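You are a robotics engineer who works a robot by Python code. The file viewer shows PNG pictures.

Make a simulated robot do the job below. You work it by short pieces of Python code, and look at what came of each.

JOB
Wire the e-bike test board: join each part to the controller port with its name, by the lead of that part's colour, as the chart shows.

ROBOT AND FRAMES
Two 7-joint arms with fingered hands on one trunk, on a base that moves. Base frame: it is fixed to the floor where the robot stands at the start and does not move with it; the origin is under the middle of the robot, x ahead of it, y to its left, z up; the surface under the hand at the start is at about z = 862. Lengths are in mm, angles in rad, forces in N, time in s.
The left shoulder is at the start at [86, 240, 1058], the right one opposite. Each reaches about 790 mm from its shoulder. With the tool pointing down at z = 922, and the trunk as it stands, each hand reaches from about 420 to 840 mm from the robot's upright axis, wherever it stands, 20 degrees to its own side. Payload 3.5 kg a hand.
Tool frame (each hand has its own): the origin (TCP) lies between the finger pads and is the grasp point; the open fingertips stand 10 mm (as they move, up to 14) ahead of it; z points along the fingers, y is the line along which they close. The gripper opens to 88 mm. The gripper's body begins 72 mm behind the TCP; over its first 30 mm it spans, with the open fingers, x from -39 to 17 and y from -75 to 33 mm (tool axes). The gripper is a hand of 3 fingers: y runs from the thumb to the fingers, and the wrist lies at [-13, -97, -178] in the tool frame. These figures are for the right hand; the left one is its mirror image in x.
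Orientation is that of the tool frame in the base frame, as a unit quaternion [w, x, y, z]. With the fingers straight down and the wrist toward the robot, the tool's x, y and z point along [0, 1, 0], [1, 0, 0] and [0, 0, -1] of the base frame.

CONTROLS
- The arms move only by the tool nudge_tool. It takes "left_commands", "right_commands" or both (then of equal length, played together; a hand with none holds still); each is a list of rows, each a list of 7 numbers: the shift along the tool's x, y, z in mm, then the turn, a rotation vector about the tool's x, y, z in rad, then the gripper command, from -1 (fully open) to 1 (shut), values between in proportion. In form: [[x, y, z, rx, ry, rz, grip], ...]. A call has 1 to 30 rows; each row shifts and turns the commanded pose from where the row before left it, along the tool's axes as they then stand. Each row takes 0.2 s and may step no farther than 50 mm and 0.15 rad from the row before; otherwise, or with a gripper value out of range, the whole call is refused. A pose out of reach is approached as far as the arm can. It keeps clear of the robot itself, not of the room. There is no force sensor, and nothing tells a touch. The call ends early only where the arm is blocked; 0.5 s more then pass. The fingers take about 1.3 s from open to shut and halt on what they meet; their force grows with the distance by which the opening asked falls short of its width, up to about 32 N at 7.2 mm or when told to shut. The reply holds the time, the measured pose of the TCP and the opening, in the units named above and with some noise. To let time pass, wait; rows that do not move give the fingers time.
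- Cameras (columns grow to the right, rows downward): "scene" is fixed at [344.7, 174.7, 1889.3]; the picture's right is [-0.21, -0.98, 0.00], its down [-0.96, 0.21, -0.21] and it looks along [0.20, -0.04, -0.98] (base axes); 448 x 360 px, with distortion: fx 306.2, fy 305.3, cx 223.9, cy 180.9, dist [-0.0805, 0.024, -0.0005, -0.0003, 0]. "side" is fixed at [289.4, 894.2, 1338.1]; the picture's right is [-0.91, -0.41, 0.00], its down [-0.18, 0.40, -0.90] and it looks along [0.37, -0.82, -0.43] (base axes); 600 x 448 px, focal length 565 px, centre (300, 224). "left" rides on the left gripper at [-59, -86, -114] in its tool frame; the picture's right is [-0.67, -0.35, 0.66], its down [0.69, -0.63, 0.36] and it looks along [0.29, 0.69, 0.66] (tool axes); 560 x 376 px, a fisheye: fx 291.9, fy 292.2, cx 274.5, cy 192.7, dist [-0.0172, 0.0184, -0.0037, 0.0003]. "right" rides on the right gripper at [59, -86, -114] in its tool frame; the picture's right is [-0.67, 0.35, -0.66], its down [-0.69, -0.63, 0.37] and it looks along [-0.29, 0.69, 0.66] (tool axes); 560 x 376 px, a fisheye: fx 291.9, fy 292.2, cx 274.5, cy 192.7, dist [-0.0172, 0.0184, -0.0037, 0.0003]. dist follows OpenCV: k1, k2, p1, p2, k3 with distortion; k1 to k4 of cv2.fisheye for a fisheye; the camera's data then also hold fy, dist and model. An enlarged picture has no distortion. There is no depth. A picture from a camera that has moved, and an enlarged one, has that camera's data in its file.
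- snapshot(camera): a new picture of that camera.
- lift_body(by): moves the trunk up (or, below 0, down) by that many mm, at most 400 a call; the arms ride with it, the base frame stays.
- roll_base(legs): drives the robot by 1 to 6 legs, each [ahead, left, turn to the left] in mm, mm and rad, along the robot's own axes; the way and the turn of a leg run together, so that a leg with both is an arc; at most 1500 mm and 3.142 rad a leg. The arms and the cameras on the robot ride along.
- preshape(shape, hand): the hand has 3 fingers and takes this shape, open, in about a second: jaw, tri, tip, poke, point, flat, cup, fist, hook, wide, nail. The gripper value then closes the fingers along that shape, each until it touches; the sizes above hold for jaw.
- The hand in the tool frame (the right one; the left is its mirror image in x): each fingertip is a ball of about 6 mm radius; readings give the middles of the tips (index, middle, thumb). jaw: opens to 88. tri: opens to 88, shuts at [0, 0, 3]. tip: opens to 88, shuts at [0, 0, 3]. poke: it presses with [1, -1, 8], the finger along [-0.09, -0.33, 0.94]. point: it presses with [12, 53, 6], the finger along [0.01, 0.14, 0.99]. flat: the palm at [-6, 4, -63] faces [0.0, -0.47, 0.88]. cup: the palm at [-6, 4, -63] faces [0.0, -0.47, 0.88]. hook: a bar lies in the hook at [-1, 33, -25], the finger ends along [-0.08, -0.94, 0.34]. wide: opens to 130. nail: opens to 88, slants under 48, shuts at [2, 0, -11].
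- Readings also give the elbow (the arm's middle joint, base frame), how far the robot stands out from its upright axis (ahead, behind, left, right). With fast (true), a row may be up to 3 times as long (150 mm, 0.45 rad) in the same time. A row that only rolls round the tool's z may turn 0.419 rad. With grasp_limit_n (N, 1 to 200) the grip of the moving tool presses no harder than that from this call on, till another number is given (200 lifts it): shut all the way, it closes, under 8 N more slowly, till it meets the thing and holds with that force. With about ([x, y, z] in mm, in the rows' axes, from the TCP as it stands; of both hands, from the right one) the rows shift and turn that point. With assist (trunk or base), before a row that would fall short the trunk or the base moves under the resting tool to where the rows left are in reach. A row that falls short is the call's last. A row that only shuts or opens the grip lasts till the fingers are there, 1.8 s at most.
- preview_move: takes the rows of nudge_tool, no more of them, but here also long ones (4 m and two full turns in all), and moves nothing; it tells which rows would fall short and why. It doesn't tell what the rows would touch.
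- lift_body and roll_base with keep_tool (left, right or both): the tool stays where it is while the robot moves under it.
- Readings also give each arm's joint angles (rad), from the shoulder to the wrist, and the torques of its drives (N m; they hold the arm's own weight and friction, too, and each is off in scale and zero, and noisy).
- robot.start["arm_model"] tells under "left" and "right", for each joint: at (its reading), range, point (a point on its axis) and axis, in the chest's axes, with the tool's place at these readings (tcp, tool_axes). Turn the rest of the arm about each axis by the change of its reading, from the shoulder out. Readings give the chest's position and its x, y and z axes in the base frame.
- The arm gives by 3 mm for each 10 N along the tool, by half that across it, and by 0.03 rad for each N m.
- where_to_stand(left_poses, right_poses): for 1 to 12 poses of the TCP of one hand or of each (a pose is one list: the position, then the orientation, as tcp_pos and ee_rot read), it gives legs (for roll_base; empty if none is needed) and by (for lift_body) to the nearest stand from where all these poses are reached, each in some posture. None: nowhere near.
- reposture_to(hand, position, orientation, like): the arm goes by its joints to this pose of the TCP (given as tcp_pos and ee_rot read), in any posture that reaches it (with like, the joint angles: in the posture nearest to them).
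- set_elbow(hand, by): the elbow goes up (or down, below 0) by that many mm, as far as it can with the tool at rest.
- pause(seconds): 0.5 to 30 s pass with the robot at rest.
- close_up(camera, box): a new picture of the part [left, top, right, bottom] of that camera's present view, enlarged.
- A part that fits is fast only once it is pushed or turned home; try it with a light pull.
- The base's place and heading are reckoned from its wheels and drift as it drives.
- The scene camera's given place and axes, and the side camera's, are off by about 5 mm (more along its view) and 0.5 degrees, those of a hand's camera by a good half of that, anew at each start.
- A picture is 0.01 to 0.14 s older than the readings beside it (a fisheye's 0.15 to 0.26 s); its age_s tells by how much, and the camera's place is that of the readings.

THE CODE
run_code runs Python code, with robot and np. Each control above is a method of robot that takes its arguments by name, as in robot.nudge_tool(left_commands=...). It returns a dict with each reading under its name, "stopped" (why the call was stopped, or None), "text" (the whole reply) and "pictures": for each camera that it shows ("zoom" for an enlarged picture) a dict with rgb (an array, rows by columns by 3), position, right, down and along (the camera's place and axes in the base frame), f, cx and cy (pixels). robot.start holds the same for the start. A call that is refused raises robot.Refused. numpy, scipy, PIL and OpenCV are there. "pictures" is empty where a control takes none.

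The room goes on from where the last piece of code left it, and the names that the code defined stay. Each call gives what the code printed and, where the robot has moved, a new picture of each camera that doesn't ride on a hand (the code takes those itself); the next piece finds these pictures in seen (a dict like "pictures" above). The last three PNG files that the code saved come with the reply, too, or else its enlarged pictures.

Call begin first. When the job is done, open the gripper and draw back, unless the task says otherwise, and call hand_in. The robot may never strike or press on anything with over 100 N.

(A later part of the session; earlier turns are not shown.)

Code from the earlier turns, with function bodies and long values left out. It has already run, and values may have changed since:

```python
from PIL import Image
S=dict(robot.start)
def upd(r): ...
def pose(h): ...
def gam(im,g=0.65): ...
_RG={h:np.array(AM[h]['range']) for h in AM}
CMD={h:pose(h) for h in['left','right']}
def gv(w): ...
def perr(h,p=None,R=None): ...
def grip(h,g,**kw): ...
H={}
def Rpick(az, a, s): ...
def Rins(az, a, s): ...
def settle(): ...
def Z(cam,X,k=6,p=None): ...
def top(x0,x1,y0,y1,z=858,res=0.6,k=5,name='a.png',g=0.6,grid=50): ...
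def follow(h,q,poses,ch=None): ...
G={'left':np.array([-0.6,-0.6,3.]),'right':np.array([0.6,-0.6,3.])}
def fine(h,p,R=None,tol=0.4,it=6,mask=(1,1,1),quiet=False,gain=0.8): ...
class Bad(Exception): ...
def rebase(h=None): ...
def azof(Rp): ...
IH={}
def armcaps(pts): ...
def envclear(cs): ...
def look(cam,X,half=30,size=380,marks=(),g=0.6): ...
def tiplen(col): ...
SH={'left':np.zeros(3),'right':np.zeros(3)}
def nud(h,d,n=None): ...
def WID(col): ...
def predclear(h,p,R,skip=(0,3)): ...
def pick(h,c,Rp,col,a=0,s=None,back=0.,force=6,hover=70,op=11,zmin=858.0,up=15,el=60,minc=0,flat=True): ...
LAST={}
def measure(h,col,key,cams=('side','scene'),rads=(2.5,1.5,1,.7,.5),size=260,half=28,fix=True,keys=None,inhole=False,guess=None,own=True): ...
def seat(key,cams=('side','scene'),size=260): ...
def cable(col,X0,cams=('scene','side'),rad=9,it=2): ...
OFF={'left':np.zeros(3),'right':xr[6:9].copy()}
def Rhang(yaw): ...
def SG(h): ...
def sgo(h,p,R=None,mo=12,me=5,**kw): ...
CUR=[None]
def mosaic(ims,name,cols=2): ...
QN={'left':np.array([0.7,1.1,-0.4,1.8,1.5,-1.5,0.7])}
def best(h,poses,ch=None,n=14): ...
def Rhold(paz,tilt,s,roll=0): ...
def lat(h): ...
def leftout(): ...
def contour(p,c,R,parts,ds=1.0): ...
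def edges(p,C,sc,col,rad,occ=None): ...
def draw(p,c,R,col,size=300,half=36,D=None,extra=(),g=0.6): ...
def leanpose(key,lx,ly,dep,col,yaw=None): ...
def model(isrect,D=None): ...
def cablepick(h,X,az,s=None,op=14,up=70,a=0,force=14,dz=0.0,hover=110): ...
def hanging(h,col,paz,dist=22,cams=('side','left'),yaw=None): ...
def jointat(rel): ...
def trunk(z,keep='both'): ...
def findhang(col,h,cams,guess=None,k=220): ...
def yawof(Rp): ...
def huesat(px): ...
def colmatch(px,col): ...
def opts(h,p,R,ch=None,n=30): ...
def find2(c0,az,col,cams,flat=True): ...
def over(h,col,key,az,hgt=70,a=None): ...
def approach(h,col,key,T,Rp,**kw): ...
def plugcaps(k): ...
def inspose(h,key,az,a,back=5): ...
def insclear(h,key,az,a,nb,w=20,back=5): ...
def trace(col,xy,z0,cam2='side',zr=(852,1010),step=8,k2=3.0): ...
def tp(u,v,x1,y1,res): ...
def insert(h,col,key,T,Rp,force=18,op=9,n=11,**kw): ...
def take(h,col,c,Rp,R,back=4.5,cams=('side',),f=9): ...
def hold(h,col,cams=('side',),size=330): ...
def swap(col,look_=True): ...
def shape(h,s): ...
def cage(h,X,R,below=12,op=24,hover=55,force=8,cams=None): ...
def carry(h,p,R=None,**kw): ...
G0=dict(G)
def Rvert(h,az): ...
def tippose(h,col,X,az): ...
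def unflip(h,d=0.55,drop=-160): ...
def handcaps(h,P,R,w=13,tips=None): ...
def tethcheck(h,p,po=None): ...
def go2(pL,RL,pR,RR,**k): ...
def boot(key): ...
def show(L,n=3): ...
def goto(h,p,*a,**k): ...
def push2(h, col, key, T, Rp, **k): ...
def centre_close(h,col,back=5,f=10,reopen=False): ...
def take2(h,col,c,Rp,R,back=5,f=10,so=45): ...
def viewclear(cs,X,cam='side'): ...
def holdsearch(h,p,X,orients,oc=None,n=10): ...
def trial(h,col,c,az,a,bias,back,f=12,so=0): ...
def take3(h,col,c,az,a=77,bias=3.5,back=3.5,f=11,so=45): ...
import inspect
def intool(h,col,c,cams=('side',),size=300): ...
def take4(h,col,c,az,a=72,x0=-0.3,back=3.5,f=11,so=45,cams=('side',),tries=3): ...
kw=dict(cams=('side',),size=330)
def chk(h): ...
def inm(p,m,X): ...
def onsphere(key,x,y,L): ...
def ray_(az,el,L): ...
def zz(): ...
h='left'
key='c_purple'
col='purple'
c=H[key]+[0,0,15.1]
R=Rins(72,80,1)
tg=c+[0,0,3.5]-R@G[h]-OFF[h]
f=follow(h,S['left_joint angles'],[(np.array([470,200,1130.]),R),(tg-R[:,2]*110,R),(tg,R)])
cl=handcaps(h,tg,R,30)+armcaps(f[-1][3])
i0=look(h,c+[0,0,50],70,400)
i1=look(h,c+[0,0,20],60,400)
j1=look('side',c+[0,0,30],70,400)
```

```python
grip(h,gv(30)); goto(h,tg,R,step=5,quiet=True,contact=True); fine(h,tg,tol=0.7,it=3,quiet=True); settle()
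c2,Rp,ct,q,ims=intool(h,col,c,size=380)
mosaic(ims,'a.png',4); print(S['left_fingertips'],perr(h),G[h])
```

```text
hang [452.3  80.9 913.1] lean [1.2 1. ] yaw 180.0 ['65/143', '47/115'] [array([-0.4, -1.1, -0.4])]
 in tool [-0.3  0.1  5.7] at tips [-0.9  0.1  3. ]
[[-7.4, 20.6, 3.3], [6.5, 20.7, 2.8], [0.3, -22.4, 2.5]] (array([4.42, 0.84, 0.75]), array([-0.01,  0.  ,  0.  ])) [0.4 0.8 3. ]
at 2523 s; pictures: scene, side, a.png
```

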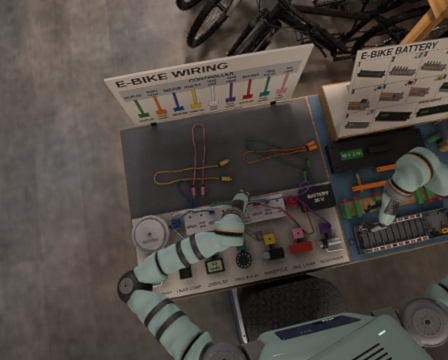

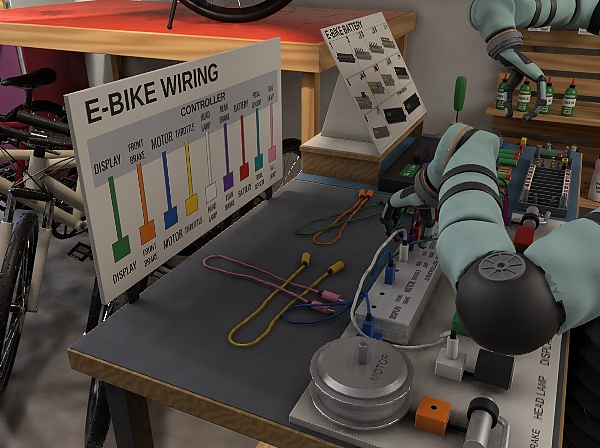

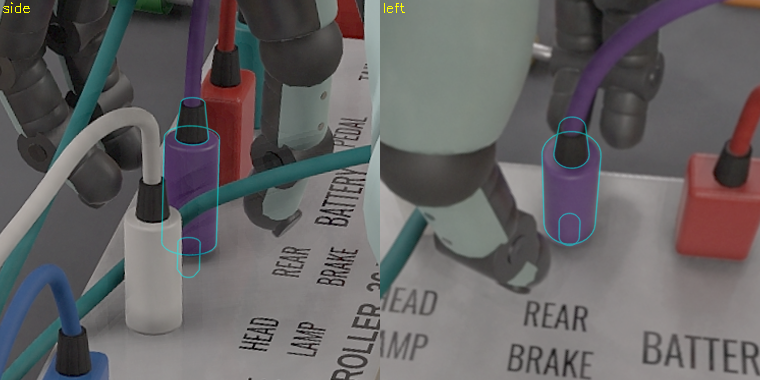

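```python
nud(h,R@np.array([-0.8,0,0])); grip(h,1,grasp_limit_n=5); upd(robot.pause(seconds=1)); grip(h,1,grasp_limit_n=12); settle(); chk(h)
P,RR=pose(h); SH[h]=OFF[h].copy(); IH[h]=(RR.T@(c-P-SH[h]),RR.T@Rhang(0)); CUR[0]=key
T,Rp,i1=measure(h,col,key,inhole=True,guess=(c,Rhang(0)),fix=False,**kw)
y=np.array(S['left_fingertips'])[:,1]; assert abs(y[0]-y[1])<3.5
e0=perr(h)[0][2]
for i in range(4):
    nud(h,[0,0,-1.5]); T,Rp,i2=measure(h,col,key,inhole=True,guess=(LAST['c'],Rp),fix=False,**kw); chk(h)
    if H[key][2]-T[2]>8.4: break
mosaic(i1+i2,'a.png',4)
```

```text
w 5.5 [ 7.3  8.5 -8.3]
tip [ 0.1  0.1 -6.8] lean [-0.  1.] 70/114 67/141 a=79 ct [1.1 1.9 3.9] sh [-0.3 -1.2 -0.3][] w 5.5 err [ 3.4  1.  -1.1] tq 15.9
tip [ 0.2  0.2 -6.8] lean [0.3 1.6] 66/114 66/142 a=78 ct [1.3 1.8 3.8] sh [-0.2 -1.4 -0.2][] w 5.6 err [3.3 0.8 0.3] tq 14.0
w 5.6 [ 7.3  8.5 -8.3]
tip [ 0.2  0.2 -6.8] lean [0.4 1.9] 64/114 63/142 a=78 ct [1.4 1.9 3.4] sh [-0.3 -1.4 -0.3][] w 5.7 err [3.2 0.5 1.5] tq 12.6
w 5.7 [ 7.3  8.5 -8.3]
tip [ 0.2  0.2 -6.9] lean [0.2 1.8] 53/115 67/142 a=78 ct [2.3 0.6 4.2] sh [ 0.3 -1.   0.2][] w 5.6 err [ 3.6 -0.8  3.3] tq 9.9
w 5.6 [ 8.2  8.7 -8.3]
tip [ 0.2  0.3 -7. ] lean [0.5 2.2] 49/114 63/143 a=77 ct [3.5 1.  4.4] sh [ 0.2 -1.8  0.1][] w 5.7 err [ 2.9 -1.1  5.3] tq 9.2
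w 5.7 [ 8.7  8.7 -8.3]
at 2531 s; pictures: scene, side, a.png
```

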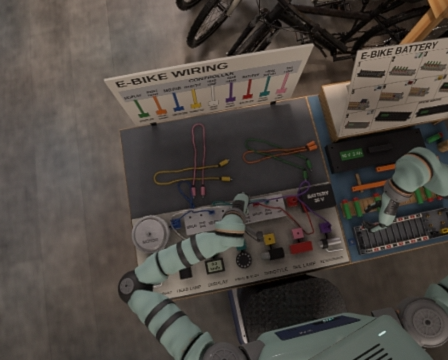

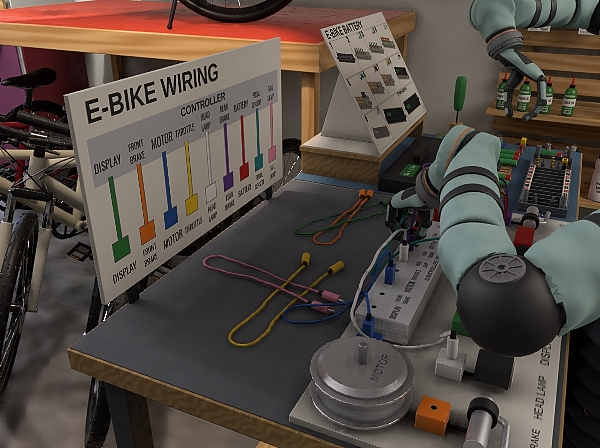

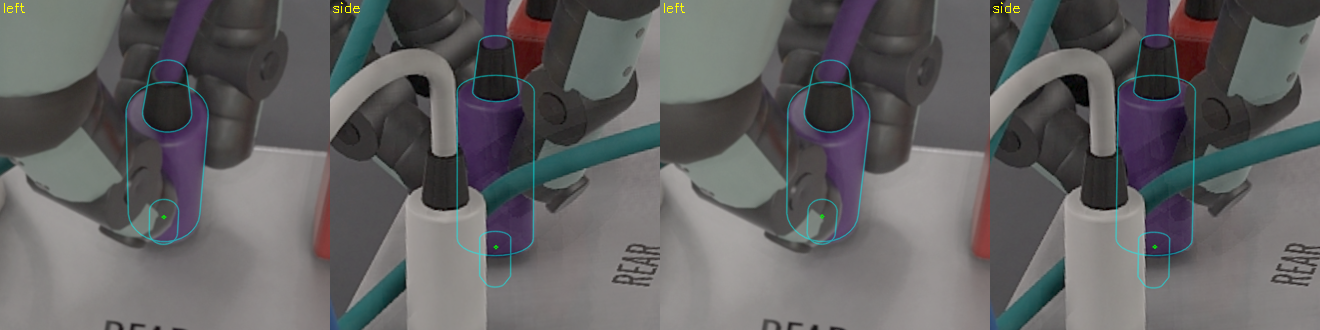

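```python
for d in([0.2,1.5,0],[0,0.8,-0.8],[0,0.3,-1.0]):
    nud(h,d); T,Rp,i2=measure(h,col,key,inhole=True,guess=(LAST['c'],Rp),fix=False,**kw); chk(h)
    if H[key][2]-T[2]>8.4: break
mosaic(i2+[look('right',H[key]+[0,0,10],35,330),look('left',H[key]+[0,0,4],15,330)],'a.png',4)
```

```text
tip [ 0.2 -0.  -7.2] lean [ 0.2 -0.3] 58/115 71/141 a=80 ct [1.7 2.4 3.2] sh [-0.5 -1.3 -0.5][] w 5.1 err [ 2.7 -0.6  4.1] tq 9.2
w 5.1 [ 8.7  8.7 -8.3]
tip [-0.1 -0.2 -7.7] lean [-1.  -1.9] 64/117 57/141 a=82 ct [1.4 1.2 2.7] sh [-0.3 -1.4 -0.3][] w 5.0 err [ 3.9 -1.   3.7] tq 9.2
w 5.0 [ 8.7  8.7 -8.3]
tip [ 0.3 -0.3 -8.2] lean [ 1.7 -2.2] 55/114 55/141 a=81 ct [1.  2.8 2.4] sh [-1.  -1.4 -0.8][] w 4.5 err [ 2.5 -0.4  4.3] tq 9.2
w 4.5 [ 7.4  7.7 -8.4]
at 2535 s; pictures: scene, side, a.png
```

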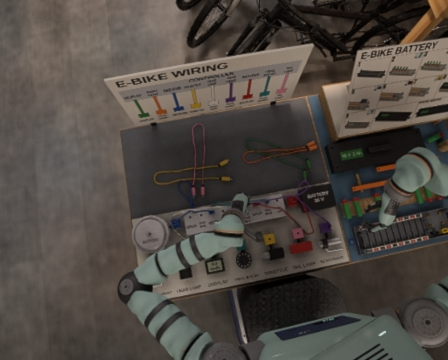

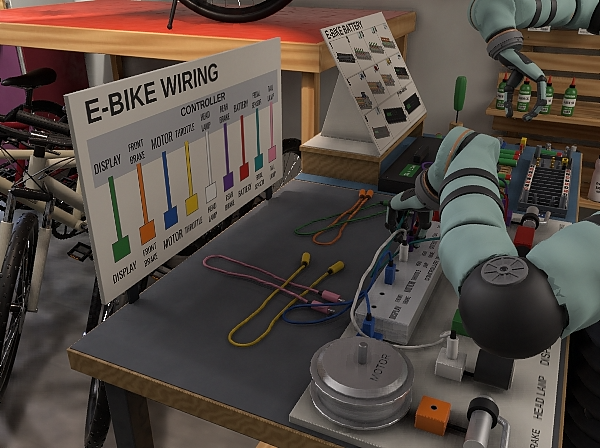

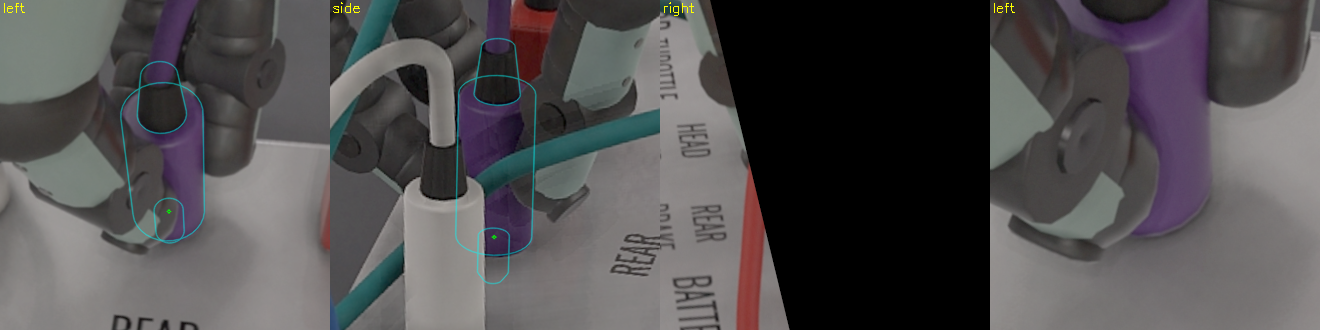

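```python
for d in([0.4,-0.7,-0.7],[0,0,-0.6]):
    nud(h,d); T,Rp,i2=measure(h,col,key,inhole=True,guess=(LAST['c'],Rp),fix=False,**kw); chk(h)
    if H[key][2]-T[2]>8.5: break
nud(h,[0,0,perr(h)[0][2]-e0-1.0]); grip(h,gv(36)); settle(); RR=pose(h)[1]
goto(h,CMD[h][0]-110*RR[:,2],step=7,contact=True,quiet=True); settle(); CUR[0]=None
ims=seat('c_purple',cams=('side','left'),size=300)+seat('c_teal',cams=('side','left'),size=300)+seat('c_white',cams=('side','left'),size=300)
mosaic(ims,'a.png',6)
```

```text
tip [ 0.2 -0.1 -8.5] lean [ 0.8 -0.5] 59/115 57/142 a=80 ct [1.1 2.7 2.3] sh [-1.1 -1.5 -0.9][] w 4.2 err [ 2.5 -0.2  4.7] tq 9.0
w 4.2 [ 7.4  7.7 -8.4]
tip [ 0.1 -0.  -8.6] lean [ 0.1 -0.3] 56/115 63/141 a=80 ct [0.5 0.8 3.3] sh [ 0.6 -1.1  0.4][] w 4.3 err [ 3.  -0.5  4.8] tq 7.8
w 4.3 [ 7.4  7.7 -8.4]
c_purple shoulder-hole [ 0.08  0.04 -0.04] lean [ 0.1 -0.3] ['80/142', '63/119']
c_teal shoulder-hole [0.16 0.01 0.87] lean [ 0.1 -0.8] ['60/143', '81/129']
c_white shoulder-hole [-0.03  0.06  0.2 ] lean [ 0.  -1.7] ['94/138', '82/121']
at 2544 s; pictures: scene, side, a.png
```

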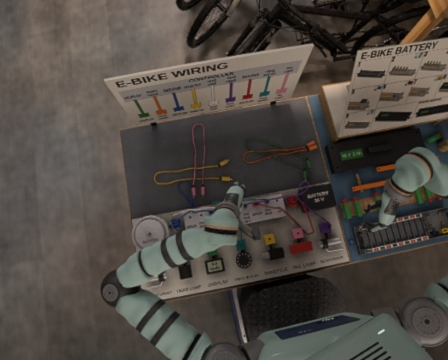

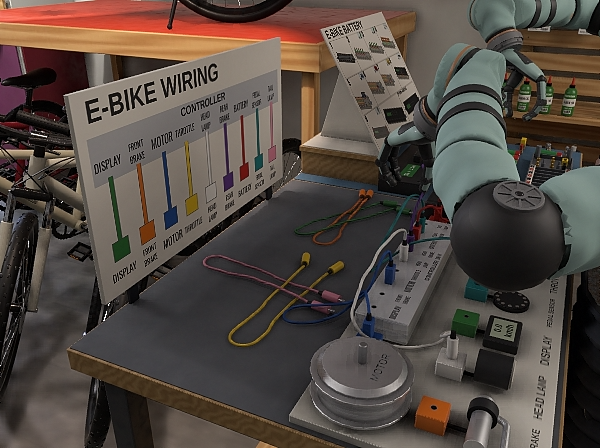

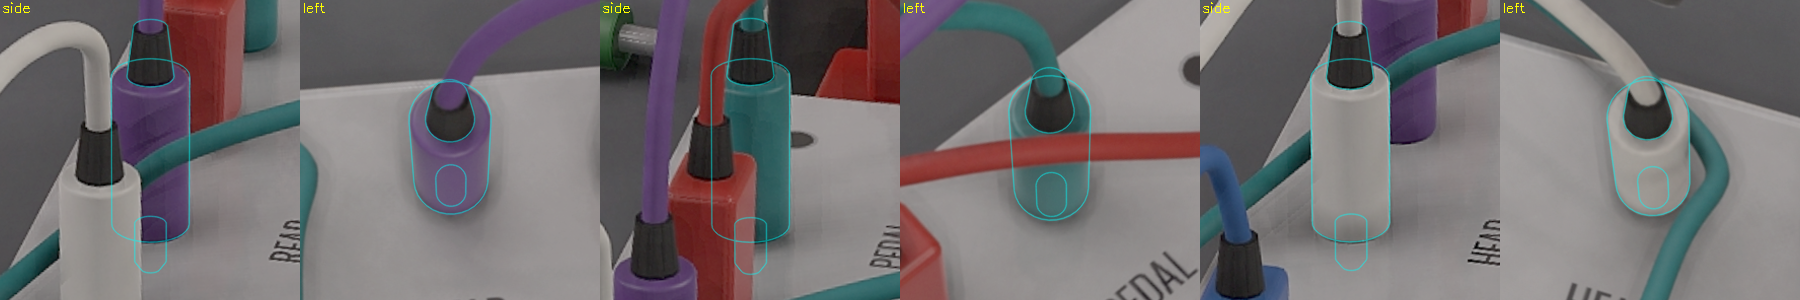

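```python
key='c_teal';col='teal'; c=H[key]+[0,0,14.7]
R=Rins(70,82,1); tg=c+[0,0,3.5]-R@G[h]-OFF[h]
goto(h,CMD[h][0]+[0,0,25],step=10,quiet=True)
f=follow(h,S['left_joint angles'],[(tg-R[:,2]*125,R),(tg,R)]); print([(round(o[0],2),round(o[1],1)) for o in f],f[-1][3][3].round(0))
grip(h,gv(24)); print(sgo(h,tg-R[:,2]*125,R,step=12)); settle()
Xp,d,i1=cable('purple',[444,10,1000],cams=('left','side'),rad=14)
Xr,d2,i2=cable('red',[428,14,950],cams=('left','side'),rad=12)
mosaic([look(h,c+[0,0,50],70,400),look('side',c+[0,0,50],80,400)]+i1+i2,'a.png',4)
```

```text
[(np.float64(0.35), np.float64(0.0)), (np.float64(0.39), np.float64(0.0))] [ 333.  360. 1063.]
(212.9, 82.7)
no cable in side
no cable in side
cable [442.1  10.  999.1] [-0.43  0.    0.9 ] cond [1.]
cable [435.9  17.4 939.9] [0.22 0.71 0.67] cond [1.09 0.91]
at 2549 s; pictures: scene, side, a.png
```

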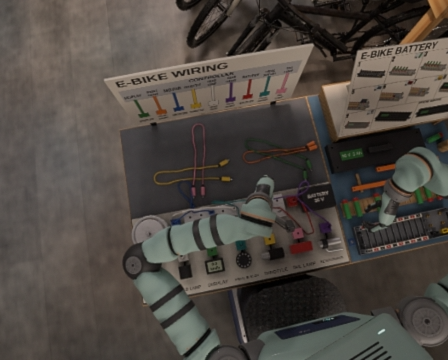

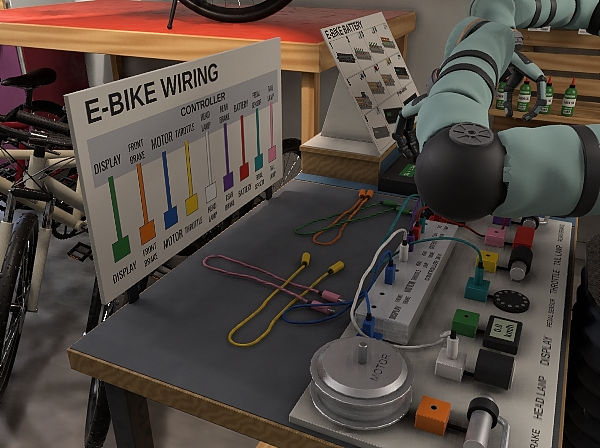

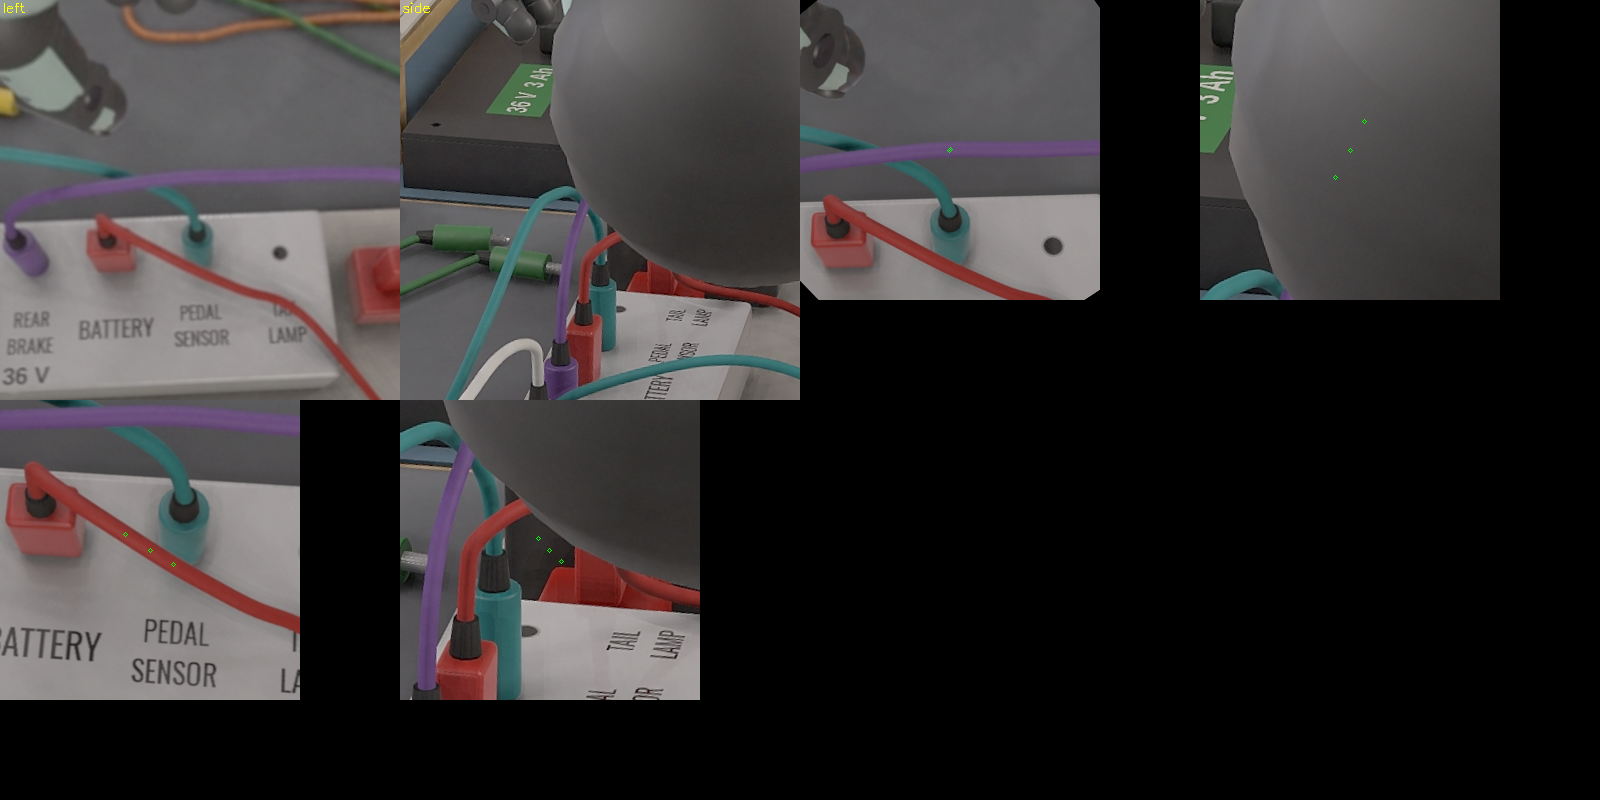

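```python
trunk(1275); print(S['left_elbow'],S['left_joint angles'],S['right_joint angles'],pose('right')[0])
f=follow(h,S['left_joint angles'],[(tg-R[:,2]*125,R),(tg,R)]); cl=handcaps(h,tg,R,30)+armcaps(f[-1][3]); print([(round(o[0],2),round(o[1],1)) for o in f],f[-1][3][3].round(0),round(viewclear(cl,c)))
goto(h,tg-R[:,2]*105+[-11,0,0],R,step=6,quiet=True); goto(h,tg-R[:,2]*60+[-10,0,0],R,step=6,quiet=True); settle(); i1=[look(h,c+[0,0,40],55,400),look('side',c+[0,0,40],65,400)]
goto(h,tg-R[:,2]*50+[3,0,0],R,step=4,quiet=True); goto(h,tg-R[:,2]*22+[2,0,0],R,step=5,quiet=True,contact=True); settle(); i2=[look(h,c+[0,0,20],45,400),look('side',c+[0,0,40],65,400)]
mosaic(i1+i2,'a.png',4)
```

```text
trunk z 1270.8
[294.0, 367.8, 1182.9] [1.08, 0.71, -1.035, 1.955, 1.227, -1.513, 1.545] [1.248, 1.325, -1.342, 1.92, -1.375, 1.703, 0.459] [ 334.4 -226.9 1058.2]
[(np.float64(0.55), np.float64(0.0)), (np.float64(0.58), np.float64(0.0))] [ 266.  343. 1113.] 18
at 2559 s; pictures: scene, side, a.png
```

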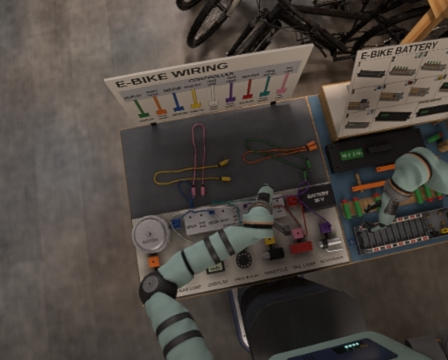

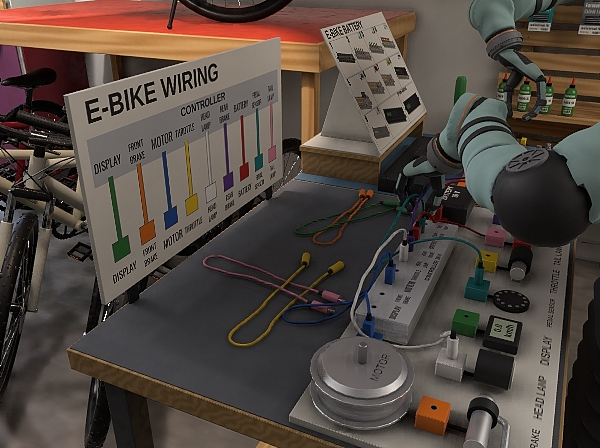

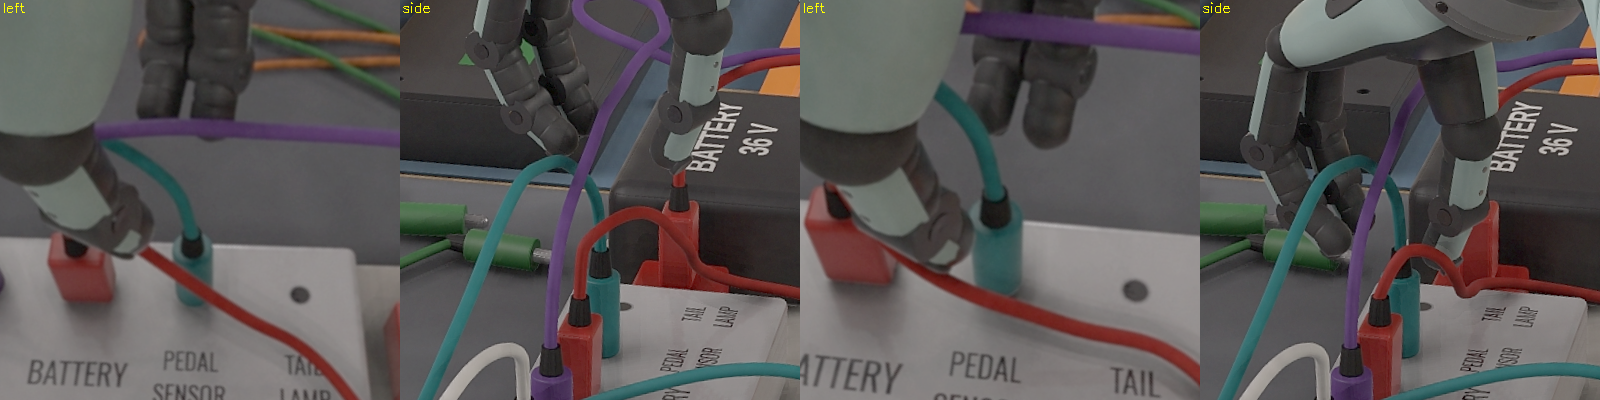

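```python
goto(h,tg+[2,0,0],R,step=4,quiet=True,contact=True); fine(h,tg,tol=0.7,it=3,quiet=True); settle()
c2,Rp,ct,q,ims=intool(h,col,c,size=380)
mosaic(ims+[look('side',c+[0,0,30],55,380)],'a.png',4); print(S['left_fingertips'],perr(h))
```

```text
hang [450.8   9.1 911.9] lean [-0.  -1.7] yaw 0.3 ['34/142', '29/115'] [array([-0.6, -0.7, -0.4])]
 in tool [1.5 0.5 6.2] at tips [1.1 0.5 3. ]
[[-7.8, 18.1, 3.3], [6.6, 17.7, 3.0], [0.4, -19.4, 1.9]] (array([ 0.04, -0.07,  0.74]), array([-0.,  0.,  0.]))
at 2562 s; pictures: scene, side, a.png
```

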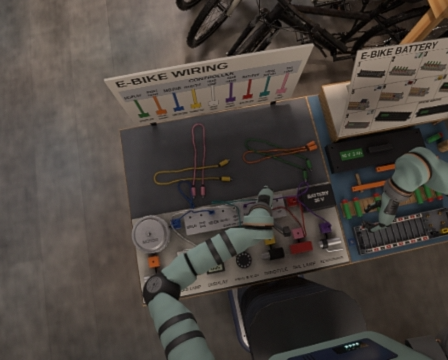

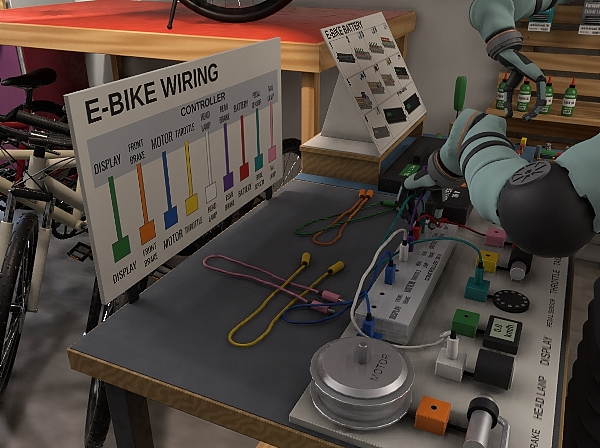

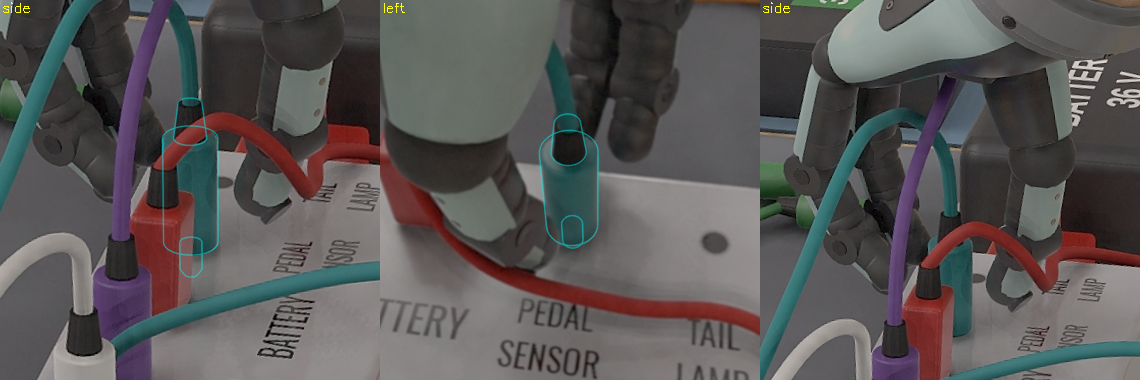

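```python
def press(h,key,c,n=7,emax=7.5,**kw):
    col=key[2:]; full=tiplen(col)-13.85
    grip(h,1,grasp_limit_n=5); upd(robot.pause(seconds=1)); grip(h,1,grasp_limit_n=12); settle(); chk(h)
    P,RR=pose(h); SH[h]=OFF[h].copy(); IH[h]=(RR.T@(c-P-SH[h]),RR.T@Rhang(0)); CUR[0]=key
    T,Rp,i1=measure(h,col,key,inhole=True,guess=(c,Rhang(0)),fix=False,**kw); l0=Rp[:2,0].copy()
    y=np.array(S[h+'_fingertips'])[:,1]
    if abs(y[0]-y[1])>3.5: raise Bad('uneven')
    e0=perr(h)[0][2]; i2=[]
    for i in range(n):
        e=perr(h)[0][2]-e0
        nud(h,np.r_[np.clip(Rp[:2,0]*22,-1,1),-1.5 if e<4 else -0.7]); T,Rp,i2=measure(h,col,key,inhole=True,guess=(LAST['c'],Rp),fix=False,**kw); chk(h)
        if (H[key][2]-T[2]>full-0.05 and perr(h)[0][2]-e0>3) or perr(h)[0][2]-e0>emax: break
    nud(h,[0,0,perr(h)[0][2]-e0-1.0]); return i1+i2
nud(h,R@np.array([0.7,0,0]))
ims=press(h,key,c,**kw); mosaic(ims,'a.png',4)
```

```text
w 5.4 [ 8.7  9.2 -8.9]
tip [ 0.1 -0.1 -7.7] lean [-1.3 -1.3] 60/120 38/142 a=84 ct [3.  0.7 6. ] sh [ 0.1 -1.4 -0.1][] w 5.4 err [-0.2 -0.9  0.6] tq 15.0
tip [-0.  -0.  -7.8] lean [-2.  -0.6] 49/121 36/143 a=83 ct [3.1 0.6 5.7] sh [ 0.2 -1.6  0. ][] w 4.1 err [ 0.5 -0.7  1.7] tq 13.6
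w 4.1 [ 8.   9.  -8.4]
tip [-0.   0.  -7.9] lean [-2.  -0.3] 52/120 40/144 a=83 ct [2.8 1.1 6.9] sh [ 0.5 -1.3  0.3][] w 4.2 err [ 0.6 -0.2  3.9] tq 11.8
w 4.2 [ 8.  10.2 -7.5]
tip [ 0.1  0.2 -8. ] lean [-0.8  1.1] 54/120 31/144 a=81 ct [2.3 2.5 6. ] sh [ 0.4 -1.7  0.2][] w 4.9 err [-0.1  0.8  4.5] tq 10.4
w 4.9 [ 7.  10.2 -7.5]
tip [ 0.2  0.1 -8.6] lean [0.1 0.9] 43/117 35/143 a=81 ct [2.8 2.2 5. ] sh [-0.9 -1.5 -0.8][] w 4.9 err [ 1.3 -0.5  5.5] tq 9.2
w 4.9 [ 7.  10.2 -7.5]
at 2572 s; pictures: scene, side, a.png
```

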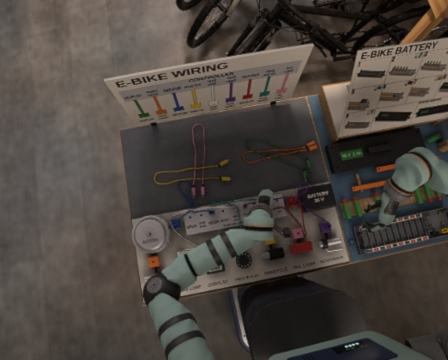

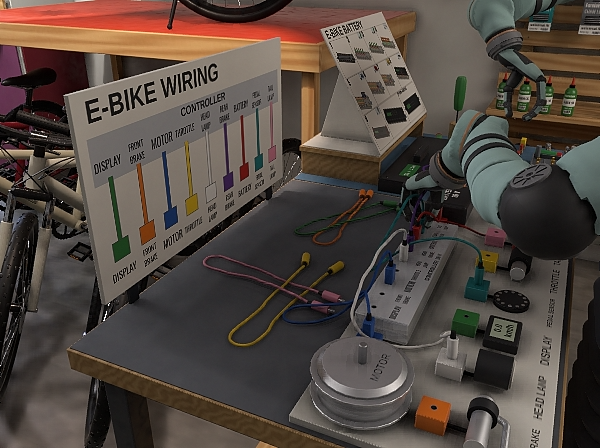

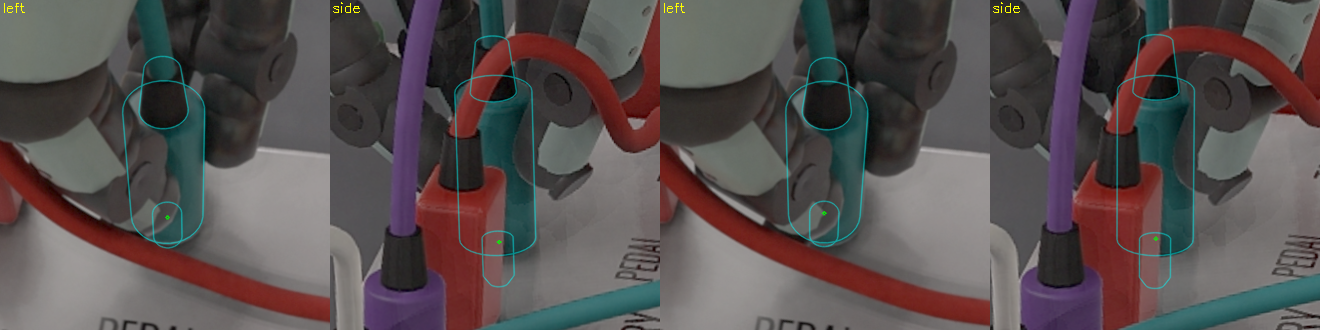

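```python
grip(h,gv(26)); settle(); RR=pose(h)[1]
goto(h,CMD[h][0]-45*RR[:,2],step=6,contact=True,quiet=True); grip(h,gv(60)); goto(h,CMD[h][0]-85*RR[:,2],step=7,quiet=True); settle(); CUR[0]=None
ims=[]
for k in('c_teal','c_red','c_purple','p_red'): ims+=seat(k,cams=('side','left'),size=230)
mosaic(ims+[look(h,c+[0,0,50],80,230)],'a.png',8)
```

```text
c_teal shoulder-hole [0.11 0.03 0.07] lean [0.2 0. ] ['55/143', '61/120']
c_red shoulder-hole [-0.33  0.    0.61] lean [ 4.1 -0.4] ['76/149', '60/135']
c_purple shoulder-hole [0.07 0.06 0.07] lean [ 0.1 -0.5] ['81/143', '66/129']
p_red shoulder-hole [-0.04  0.02  0.12] lean [-0.1  0.3] ['80/152', '58/145']
at 2580 s; pictures: scene, side, a.png
```

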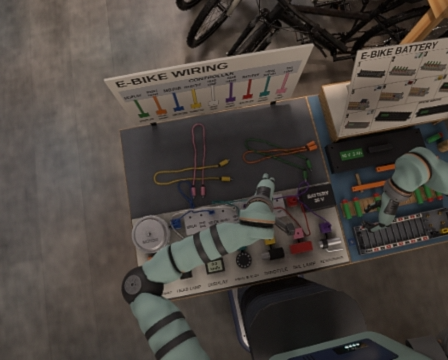

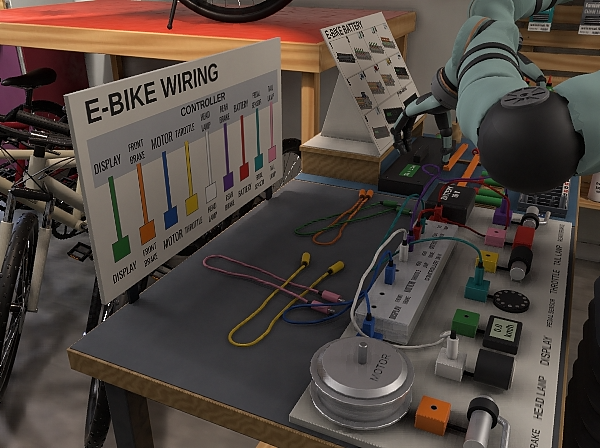

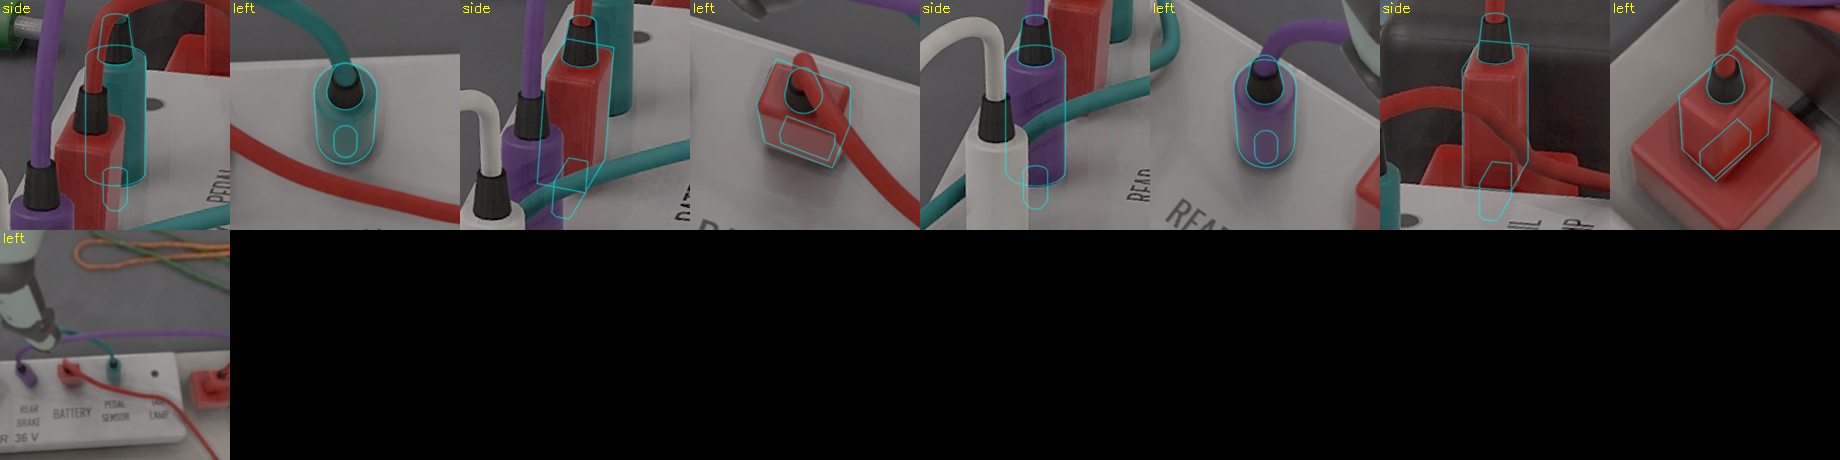

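```python
goto('left',CMD['left'][0]+[30,40,60],step=15,quiet=True)
print(sgo('left',[560,330,1130],Rhold(10,0,1,0),step=25))
trunk(1150)
print(S['chest position'],S['left_joint angles'],S['right_joint angles'])
for X in[(580,-60,900),(600,-25,900),(620,20,900),(650,60,900)]:
    out=[]
    for paz in(180,200,220):
        ps=[(np.array(X,float),Rhold(paz,0,1,rl)) for rl in(-20,0,20)]; m,Q=best('right',ps,n=8); out.append(m.round(2).tolist())
    print(X,out)
print(G,G0)
```

```text
(322.9, 157.9)
trunk z 1153.3
[14.1, 0.2, 1153.3] [1.419, 1.161, -0.66, 1.066, 2.712, -2.147, -0.286] [1.492, 1.517, -1.157, 2.049, -1.26, 1.93, 0.527]
(580, -60, 900) [[1.01, 0.93, 0.67], [0.36, 0.73, 0.86], [-1.0, -1.0, 0.76]]
(600, -25, 900) [[0.75, 0.82, 0.64], [-1.0, -1.0, 0.45], [-1.0, -1.0, -1.0]]
(620, 20, 900) [[0.43, 0.3, -1.0], [-1.0, -1.0, -1.0], [-1.0, -1.0, -1.0]]
(650, 60, 900) [[-1.0, -1.0, -1.0], [-1.0, -1.0, -1.0], [-1.0, -1.0, -1.0]]
{'left': array([0.4, 0.8, 3. ]), 'right': array([-0.4,  0.8,  3. ])} {'left': array([-0.6, -0.6,  3. ]), 'right': array([ 0.6, -0.6,  3. ])}
at 2587 s; pictures: scene, side
```

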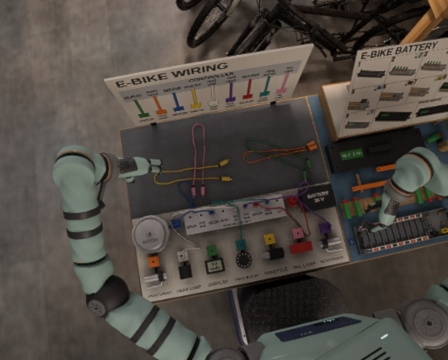

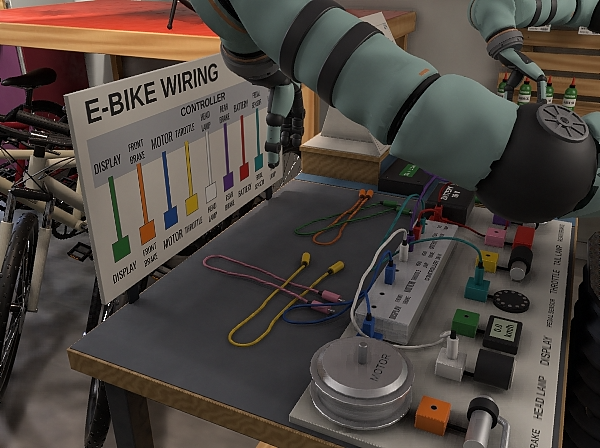

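```python
GT={k:v.copy() for k,v in G.items()}
h='left';col='pink'
shape(h,'tip'); G[h]=G0[h].copy()
print(sgo(h,[520,420,1130],Rhold(10,0,1,0),step=25)); settle()
c,Rp,ims=find2((540,202),174,col,('scene','side'))
R=Rpick(azof(Rp),18,-1); f=follow(h,S['left_joint angles'],[(c+[0,0,70],R),(c,R),(np.array([590,70,880.]),Rpick(205,18,-1)),(np.array([548,-10,865.]),Rpick(195,18,-1))])
print([(round(o[0],2),round(o[1],1)) for o in f],[o[3][3].round(0) for o in f],f[1][2].round(2))
mosaic(ims,'a.png')
```

```text
(360.5, 217.1)
found pink [540.4 203.9 857.1] az 169.5 pitch 0.1 roll 0.0 ['88/92', '67/86']
[(np.float64(0.03), np.float64(0.0)), (np.float64(0.36), np.float64(0.0)), (np.float64(0.58), np.float64(0.0)), (np.float64(0.67), np.float64(0.0))] [array([ 342.,  342., 1079.]), array([ 339.,  318., 1048.]), array([ 340.,  284., 1031.]), array([ 337.,  241., 1016.])] [ 1.17  0.55 -0.59  0.68  2.39 -2.25 -0.58]
at 2591 s; pictures: scene, side, a.png
```

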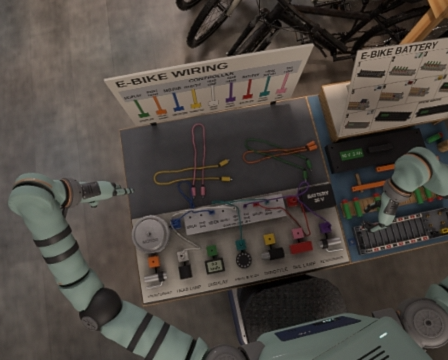

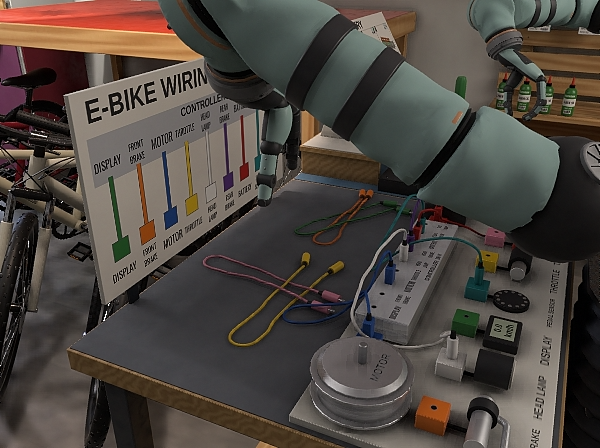

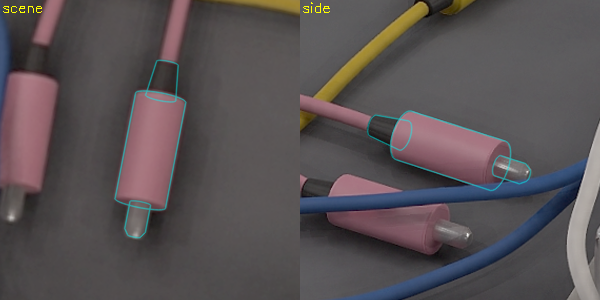

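```python
R=Rpick(azof(Rp),6,-1); grip(h,gv(WID(col)+9))
print(sgo(h,c+[10,20,190],R,step=25)); upd(robot.set_elbow(hand=h,by=50)); rebase(h); print(S['left_elbow'],S['left_joint angles'])
f=follow(h,S['left_joint angles'],[(c+[0,0,70],R),(c,R),(np.array([590,70,880.]),Rpick(205,6,-1)),(np.array([548,-10,865.]),Rpick(195,10,-1))])
print([(round(o[0],2),round(o[1],1)) for o in f],[o[3][3].round(0) for o in f],f[1][2].round(2)); print(predclear(h,c,R))
```

```text
(361.0, 139.9)
[327.8, 397.0, 1165.8] [1.466, 0.969, -0.932, 1.1, 2.812, -2.093, -0.468]
[(np.float64(0.15), np.float64(0.0)), (np.float64(0.49), np.float64(0.0)), (np.float64(0.69), np.float64(0.0)), (np.float64(0.76), np.float64(0.0))] [array([ 319.,  387., 1070.]), array([ 312.,  370., 1030.]), array([ 331.,  316., 1024.]), array([ 337.,  268., 1013.])] [ 1.04  0.7  -0.62  1.06  2.29 -1.95 -0.7 ]
([(48.5, 'm', 'board'), (49.0, 'm', 'board'), (51.2, 'palm', 'ctrl')], 0.44, 0.0)
at 2599 s; pictures: scene, side
```

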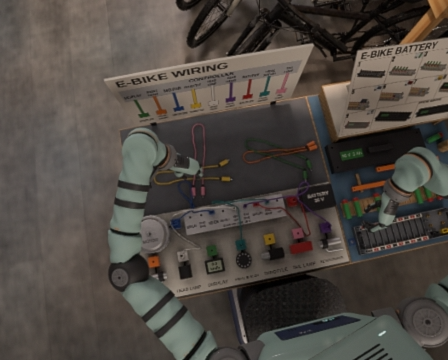

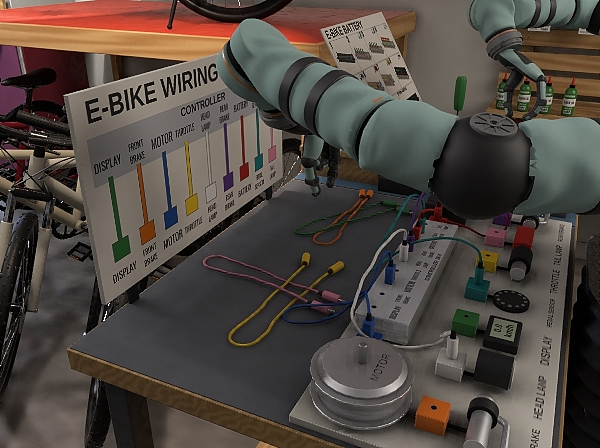

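```python
print(sgo(h,c+[0,0,70],R,step=15)); trunk(1205); upd(robot.set_elbow(hand=h,by=50)); rebase(h); print(S['left_elbow'],S['left_joint angles'])
f=follow(h,S['left_joint angles'],[(c,R),(np.array([590,70,880.]),Rpick(205,6,-1)),(np.array([548,-10,865.]),Rpick(195,10,-1))])
print([(round(o[0],2),round(o[1],1)) for o in f],[o[3][3].round(0) for o in f])
assert min(o[0] for o in f)>0.15
ims=pick(h,c,Rp,col,a=6,s=-1,back=2,force=6,op=9,el=0)
mosaic(ims,'a.png'); print(S['left_elbow'])
```

```text
(360.4, 76.3)
trunk z 1202.9
[322.3, 377.9, 1182.6] [1.361, 0.846, -1.435, 0.99, 2.784, -1.545, -1.052]
[(np.float64(0.24), np.float64(0.0)), (np.float64(0.51), np.float64(0.0)), (np.float64(0.73), np.float64(0.0))] [array([ 317.,  345., 1110.]), array([ 327.,  304., 1100.]), array([ 328.,  251., 1083.])]
([(52.5, 'm', 'board'), (53.0, 'm', 'board'), (55.5, 'palm', 'ctrl')], 0.1, 0.0) [321.7, 374.9, 1182.6]
([(52.5, 'm', 'board'), (53.0, 'm', 'board'), (55.5, 'palm', 'ctrl')], 0.29, 0.0) [318.1, 356.1, 1124.3]
refit [-0.6 -0.6  0. ] 169.2 ['80/94']
down: off [ 0.2  0.2 -0.2] cmd [-1.4 -0.6  0.2] tips z [857.8 859.4]
w 8.8 8.8
in tool [-3.1 -1.2  2.9] a=3.4 side=-1.6 tip [-25.4  -1.8   4.2] ['62/93'] w 8.8 | world dir [-0.98  0.21  0.04]
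[316.6, 359.9, 1124.5]
at 2615 s; pictures: scene, side, a.png
```

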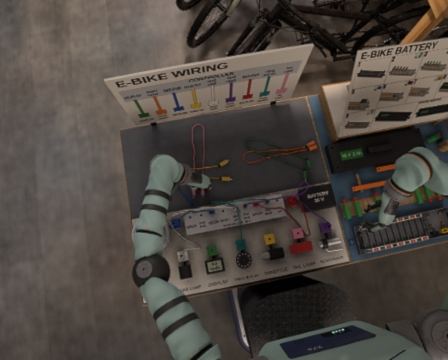

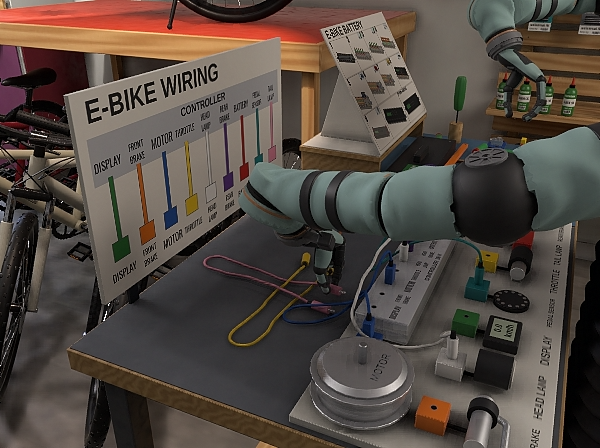

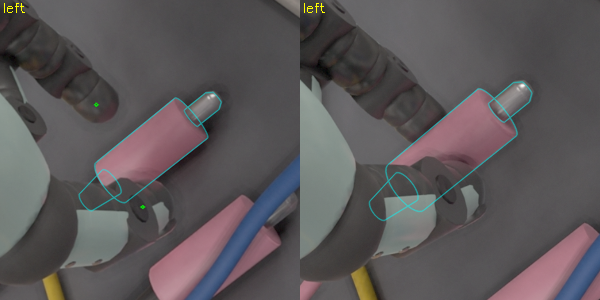

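```python
ims=[]
for p,az in[((548,175,888),172),((560,115,890),176),((570,55,888),181),((568,2,880),186)]:
    print(carry(h,np.array(p,float),Rpick(az,11,-1),step=7),S['left_grip_width'],S['left_elbow']); settle()
    ims.append(look('scene',[640,140,860],150,450))
mosaic(ims,'a.png',4)
```

```text
(362.2, 44.8) 8.8 [331.7, 320.3, 1123.0]
(362.1, 54.3) 9.1 [338.4, 284.8, 1120.6]
(336.8, 53.5) 8.4 [344.0, 232.6, 1126.2]
Traceback (most recent call last):
  File "code329", line 3, in <module>
    print(carry(h,np.array(p,float),Rpick(az,11,-1),step=7),S['left_grip_width'],S['left_elbow']); settle()
          ~~~~~^^^^^^^^^^^^^^^^^^^^^^^^^^^^^^^^^^^^^^^^^^^^
  File "code196", line 3, in carry
    if w>3 and S[h+'_grip_width']<2: raise Bad('LOST from '+h)
                                     ^^^^^^^^^^^^^^^^^^^^^^^^^
Bad: LOST from left
at 2626 s; pictures: scene, side, 5095_zoom.png, 5099_zoom.png, 5103_zoom.png
```

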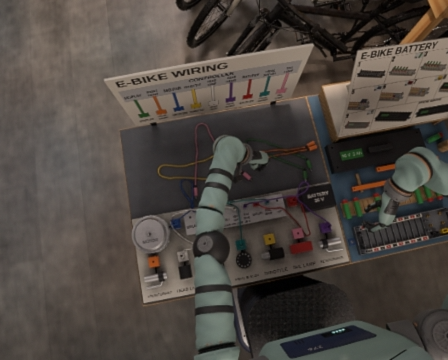

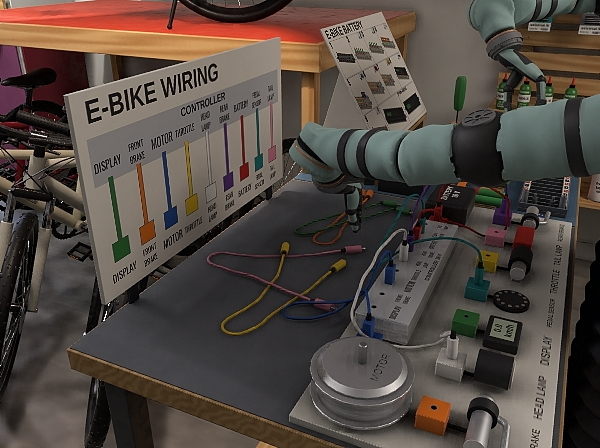

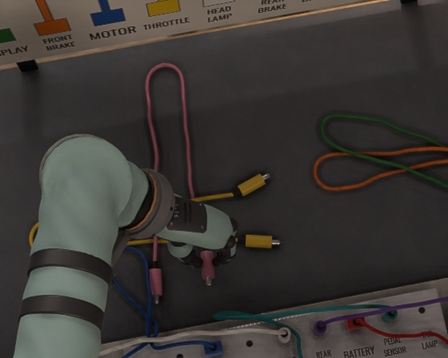

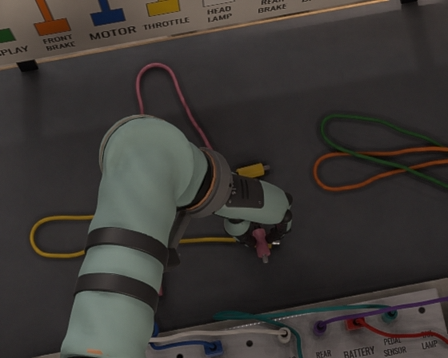

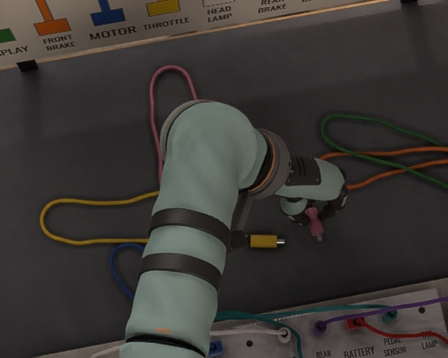

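```python
goto(h,CMD[h][0]+[0,0,60],step=15,quiet=True); print(sgo(h,[540,200,1080],Rhold(10,0,1,-10),step=25)); print(sgo(h,[450,430,1150],Rhold(40,0,1,-10),step=25)); settle()
raw=top(490,800,-240,380,z=855,res=0.45,k=4)
Image.fromarray(gam(Z('side',np.array([630,120,855.]),k=3),0.55)).save('b.png')
```

```text
(306.2, 120.7)
(362.8, 182.4)
at 2634 s; pictures: scene, side, a.png, b.png
```

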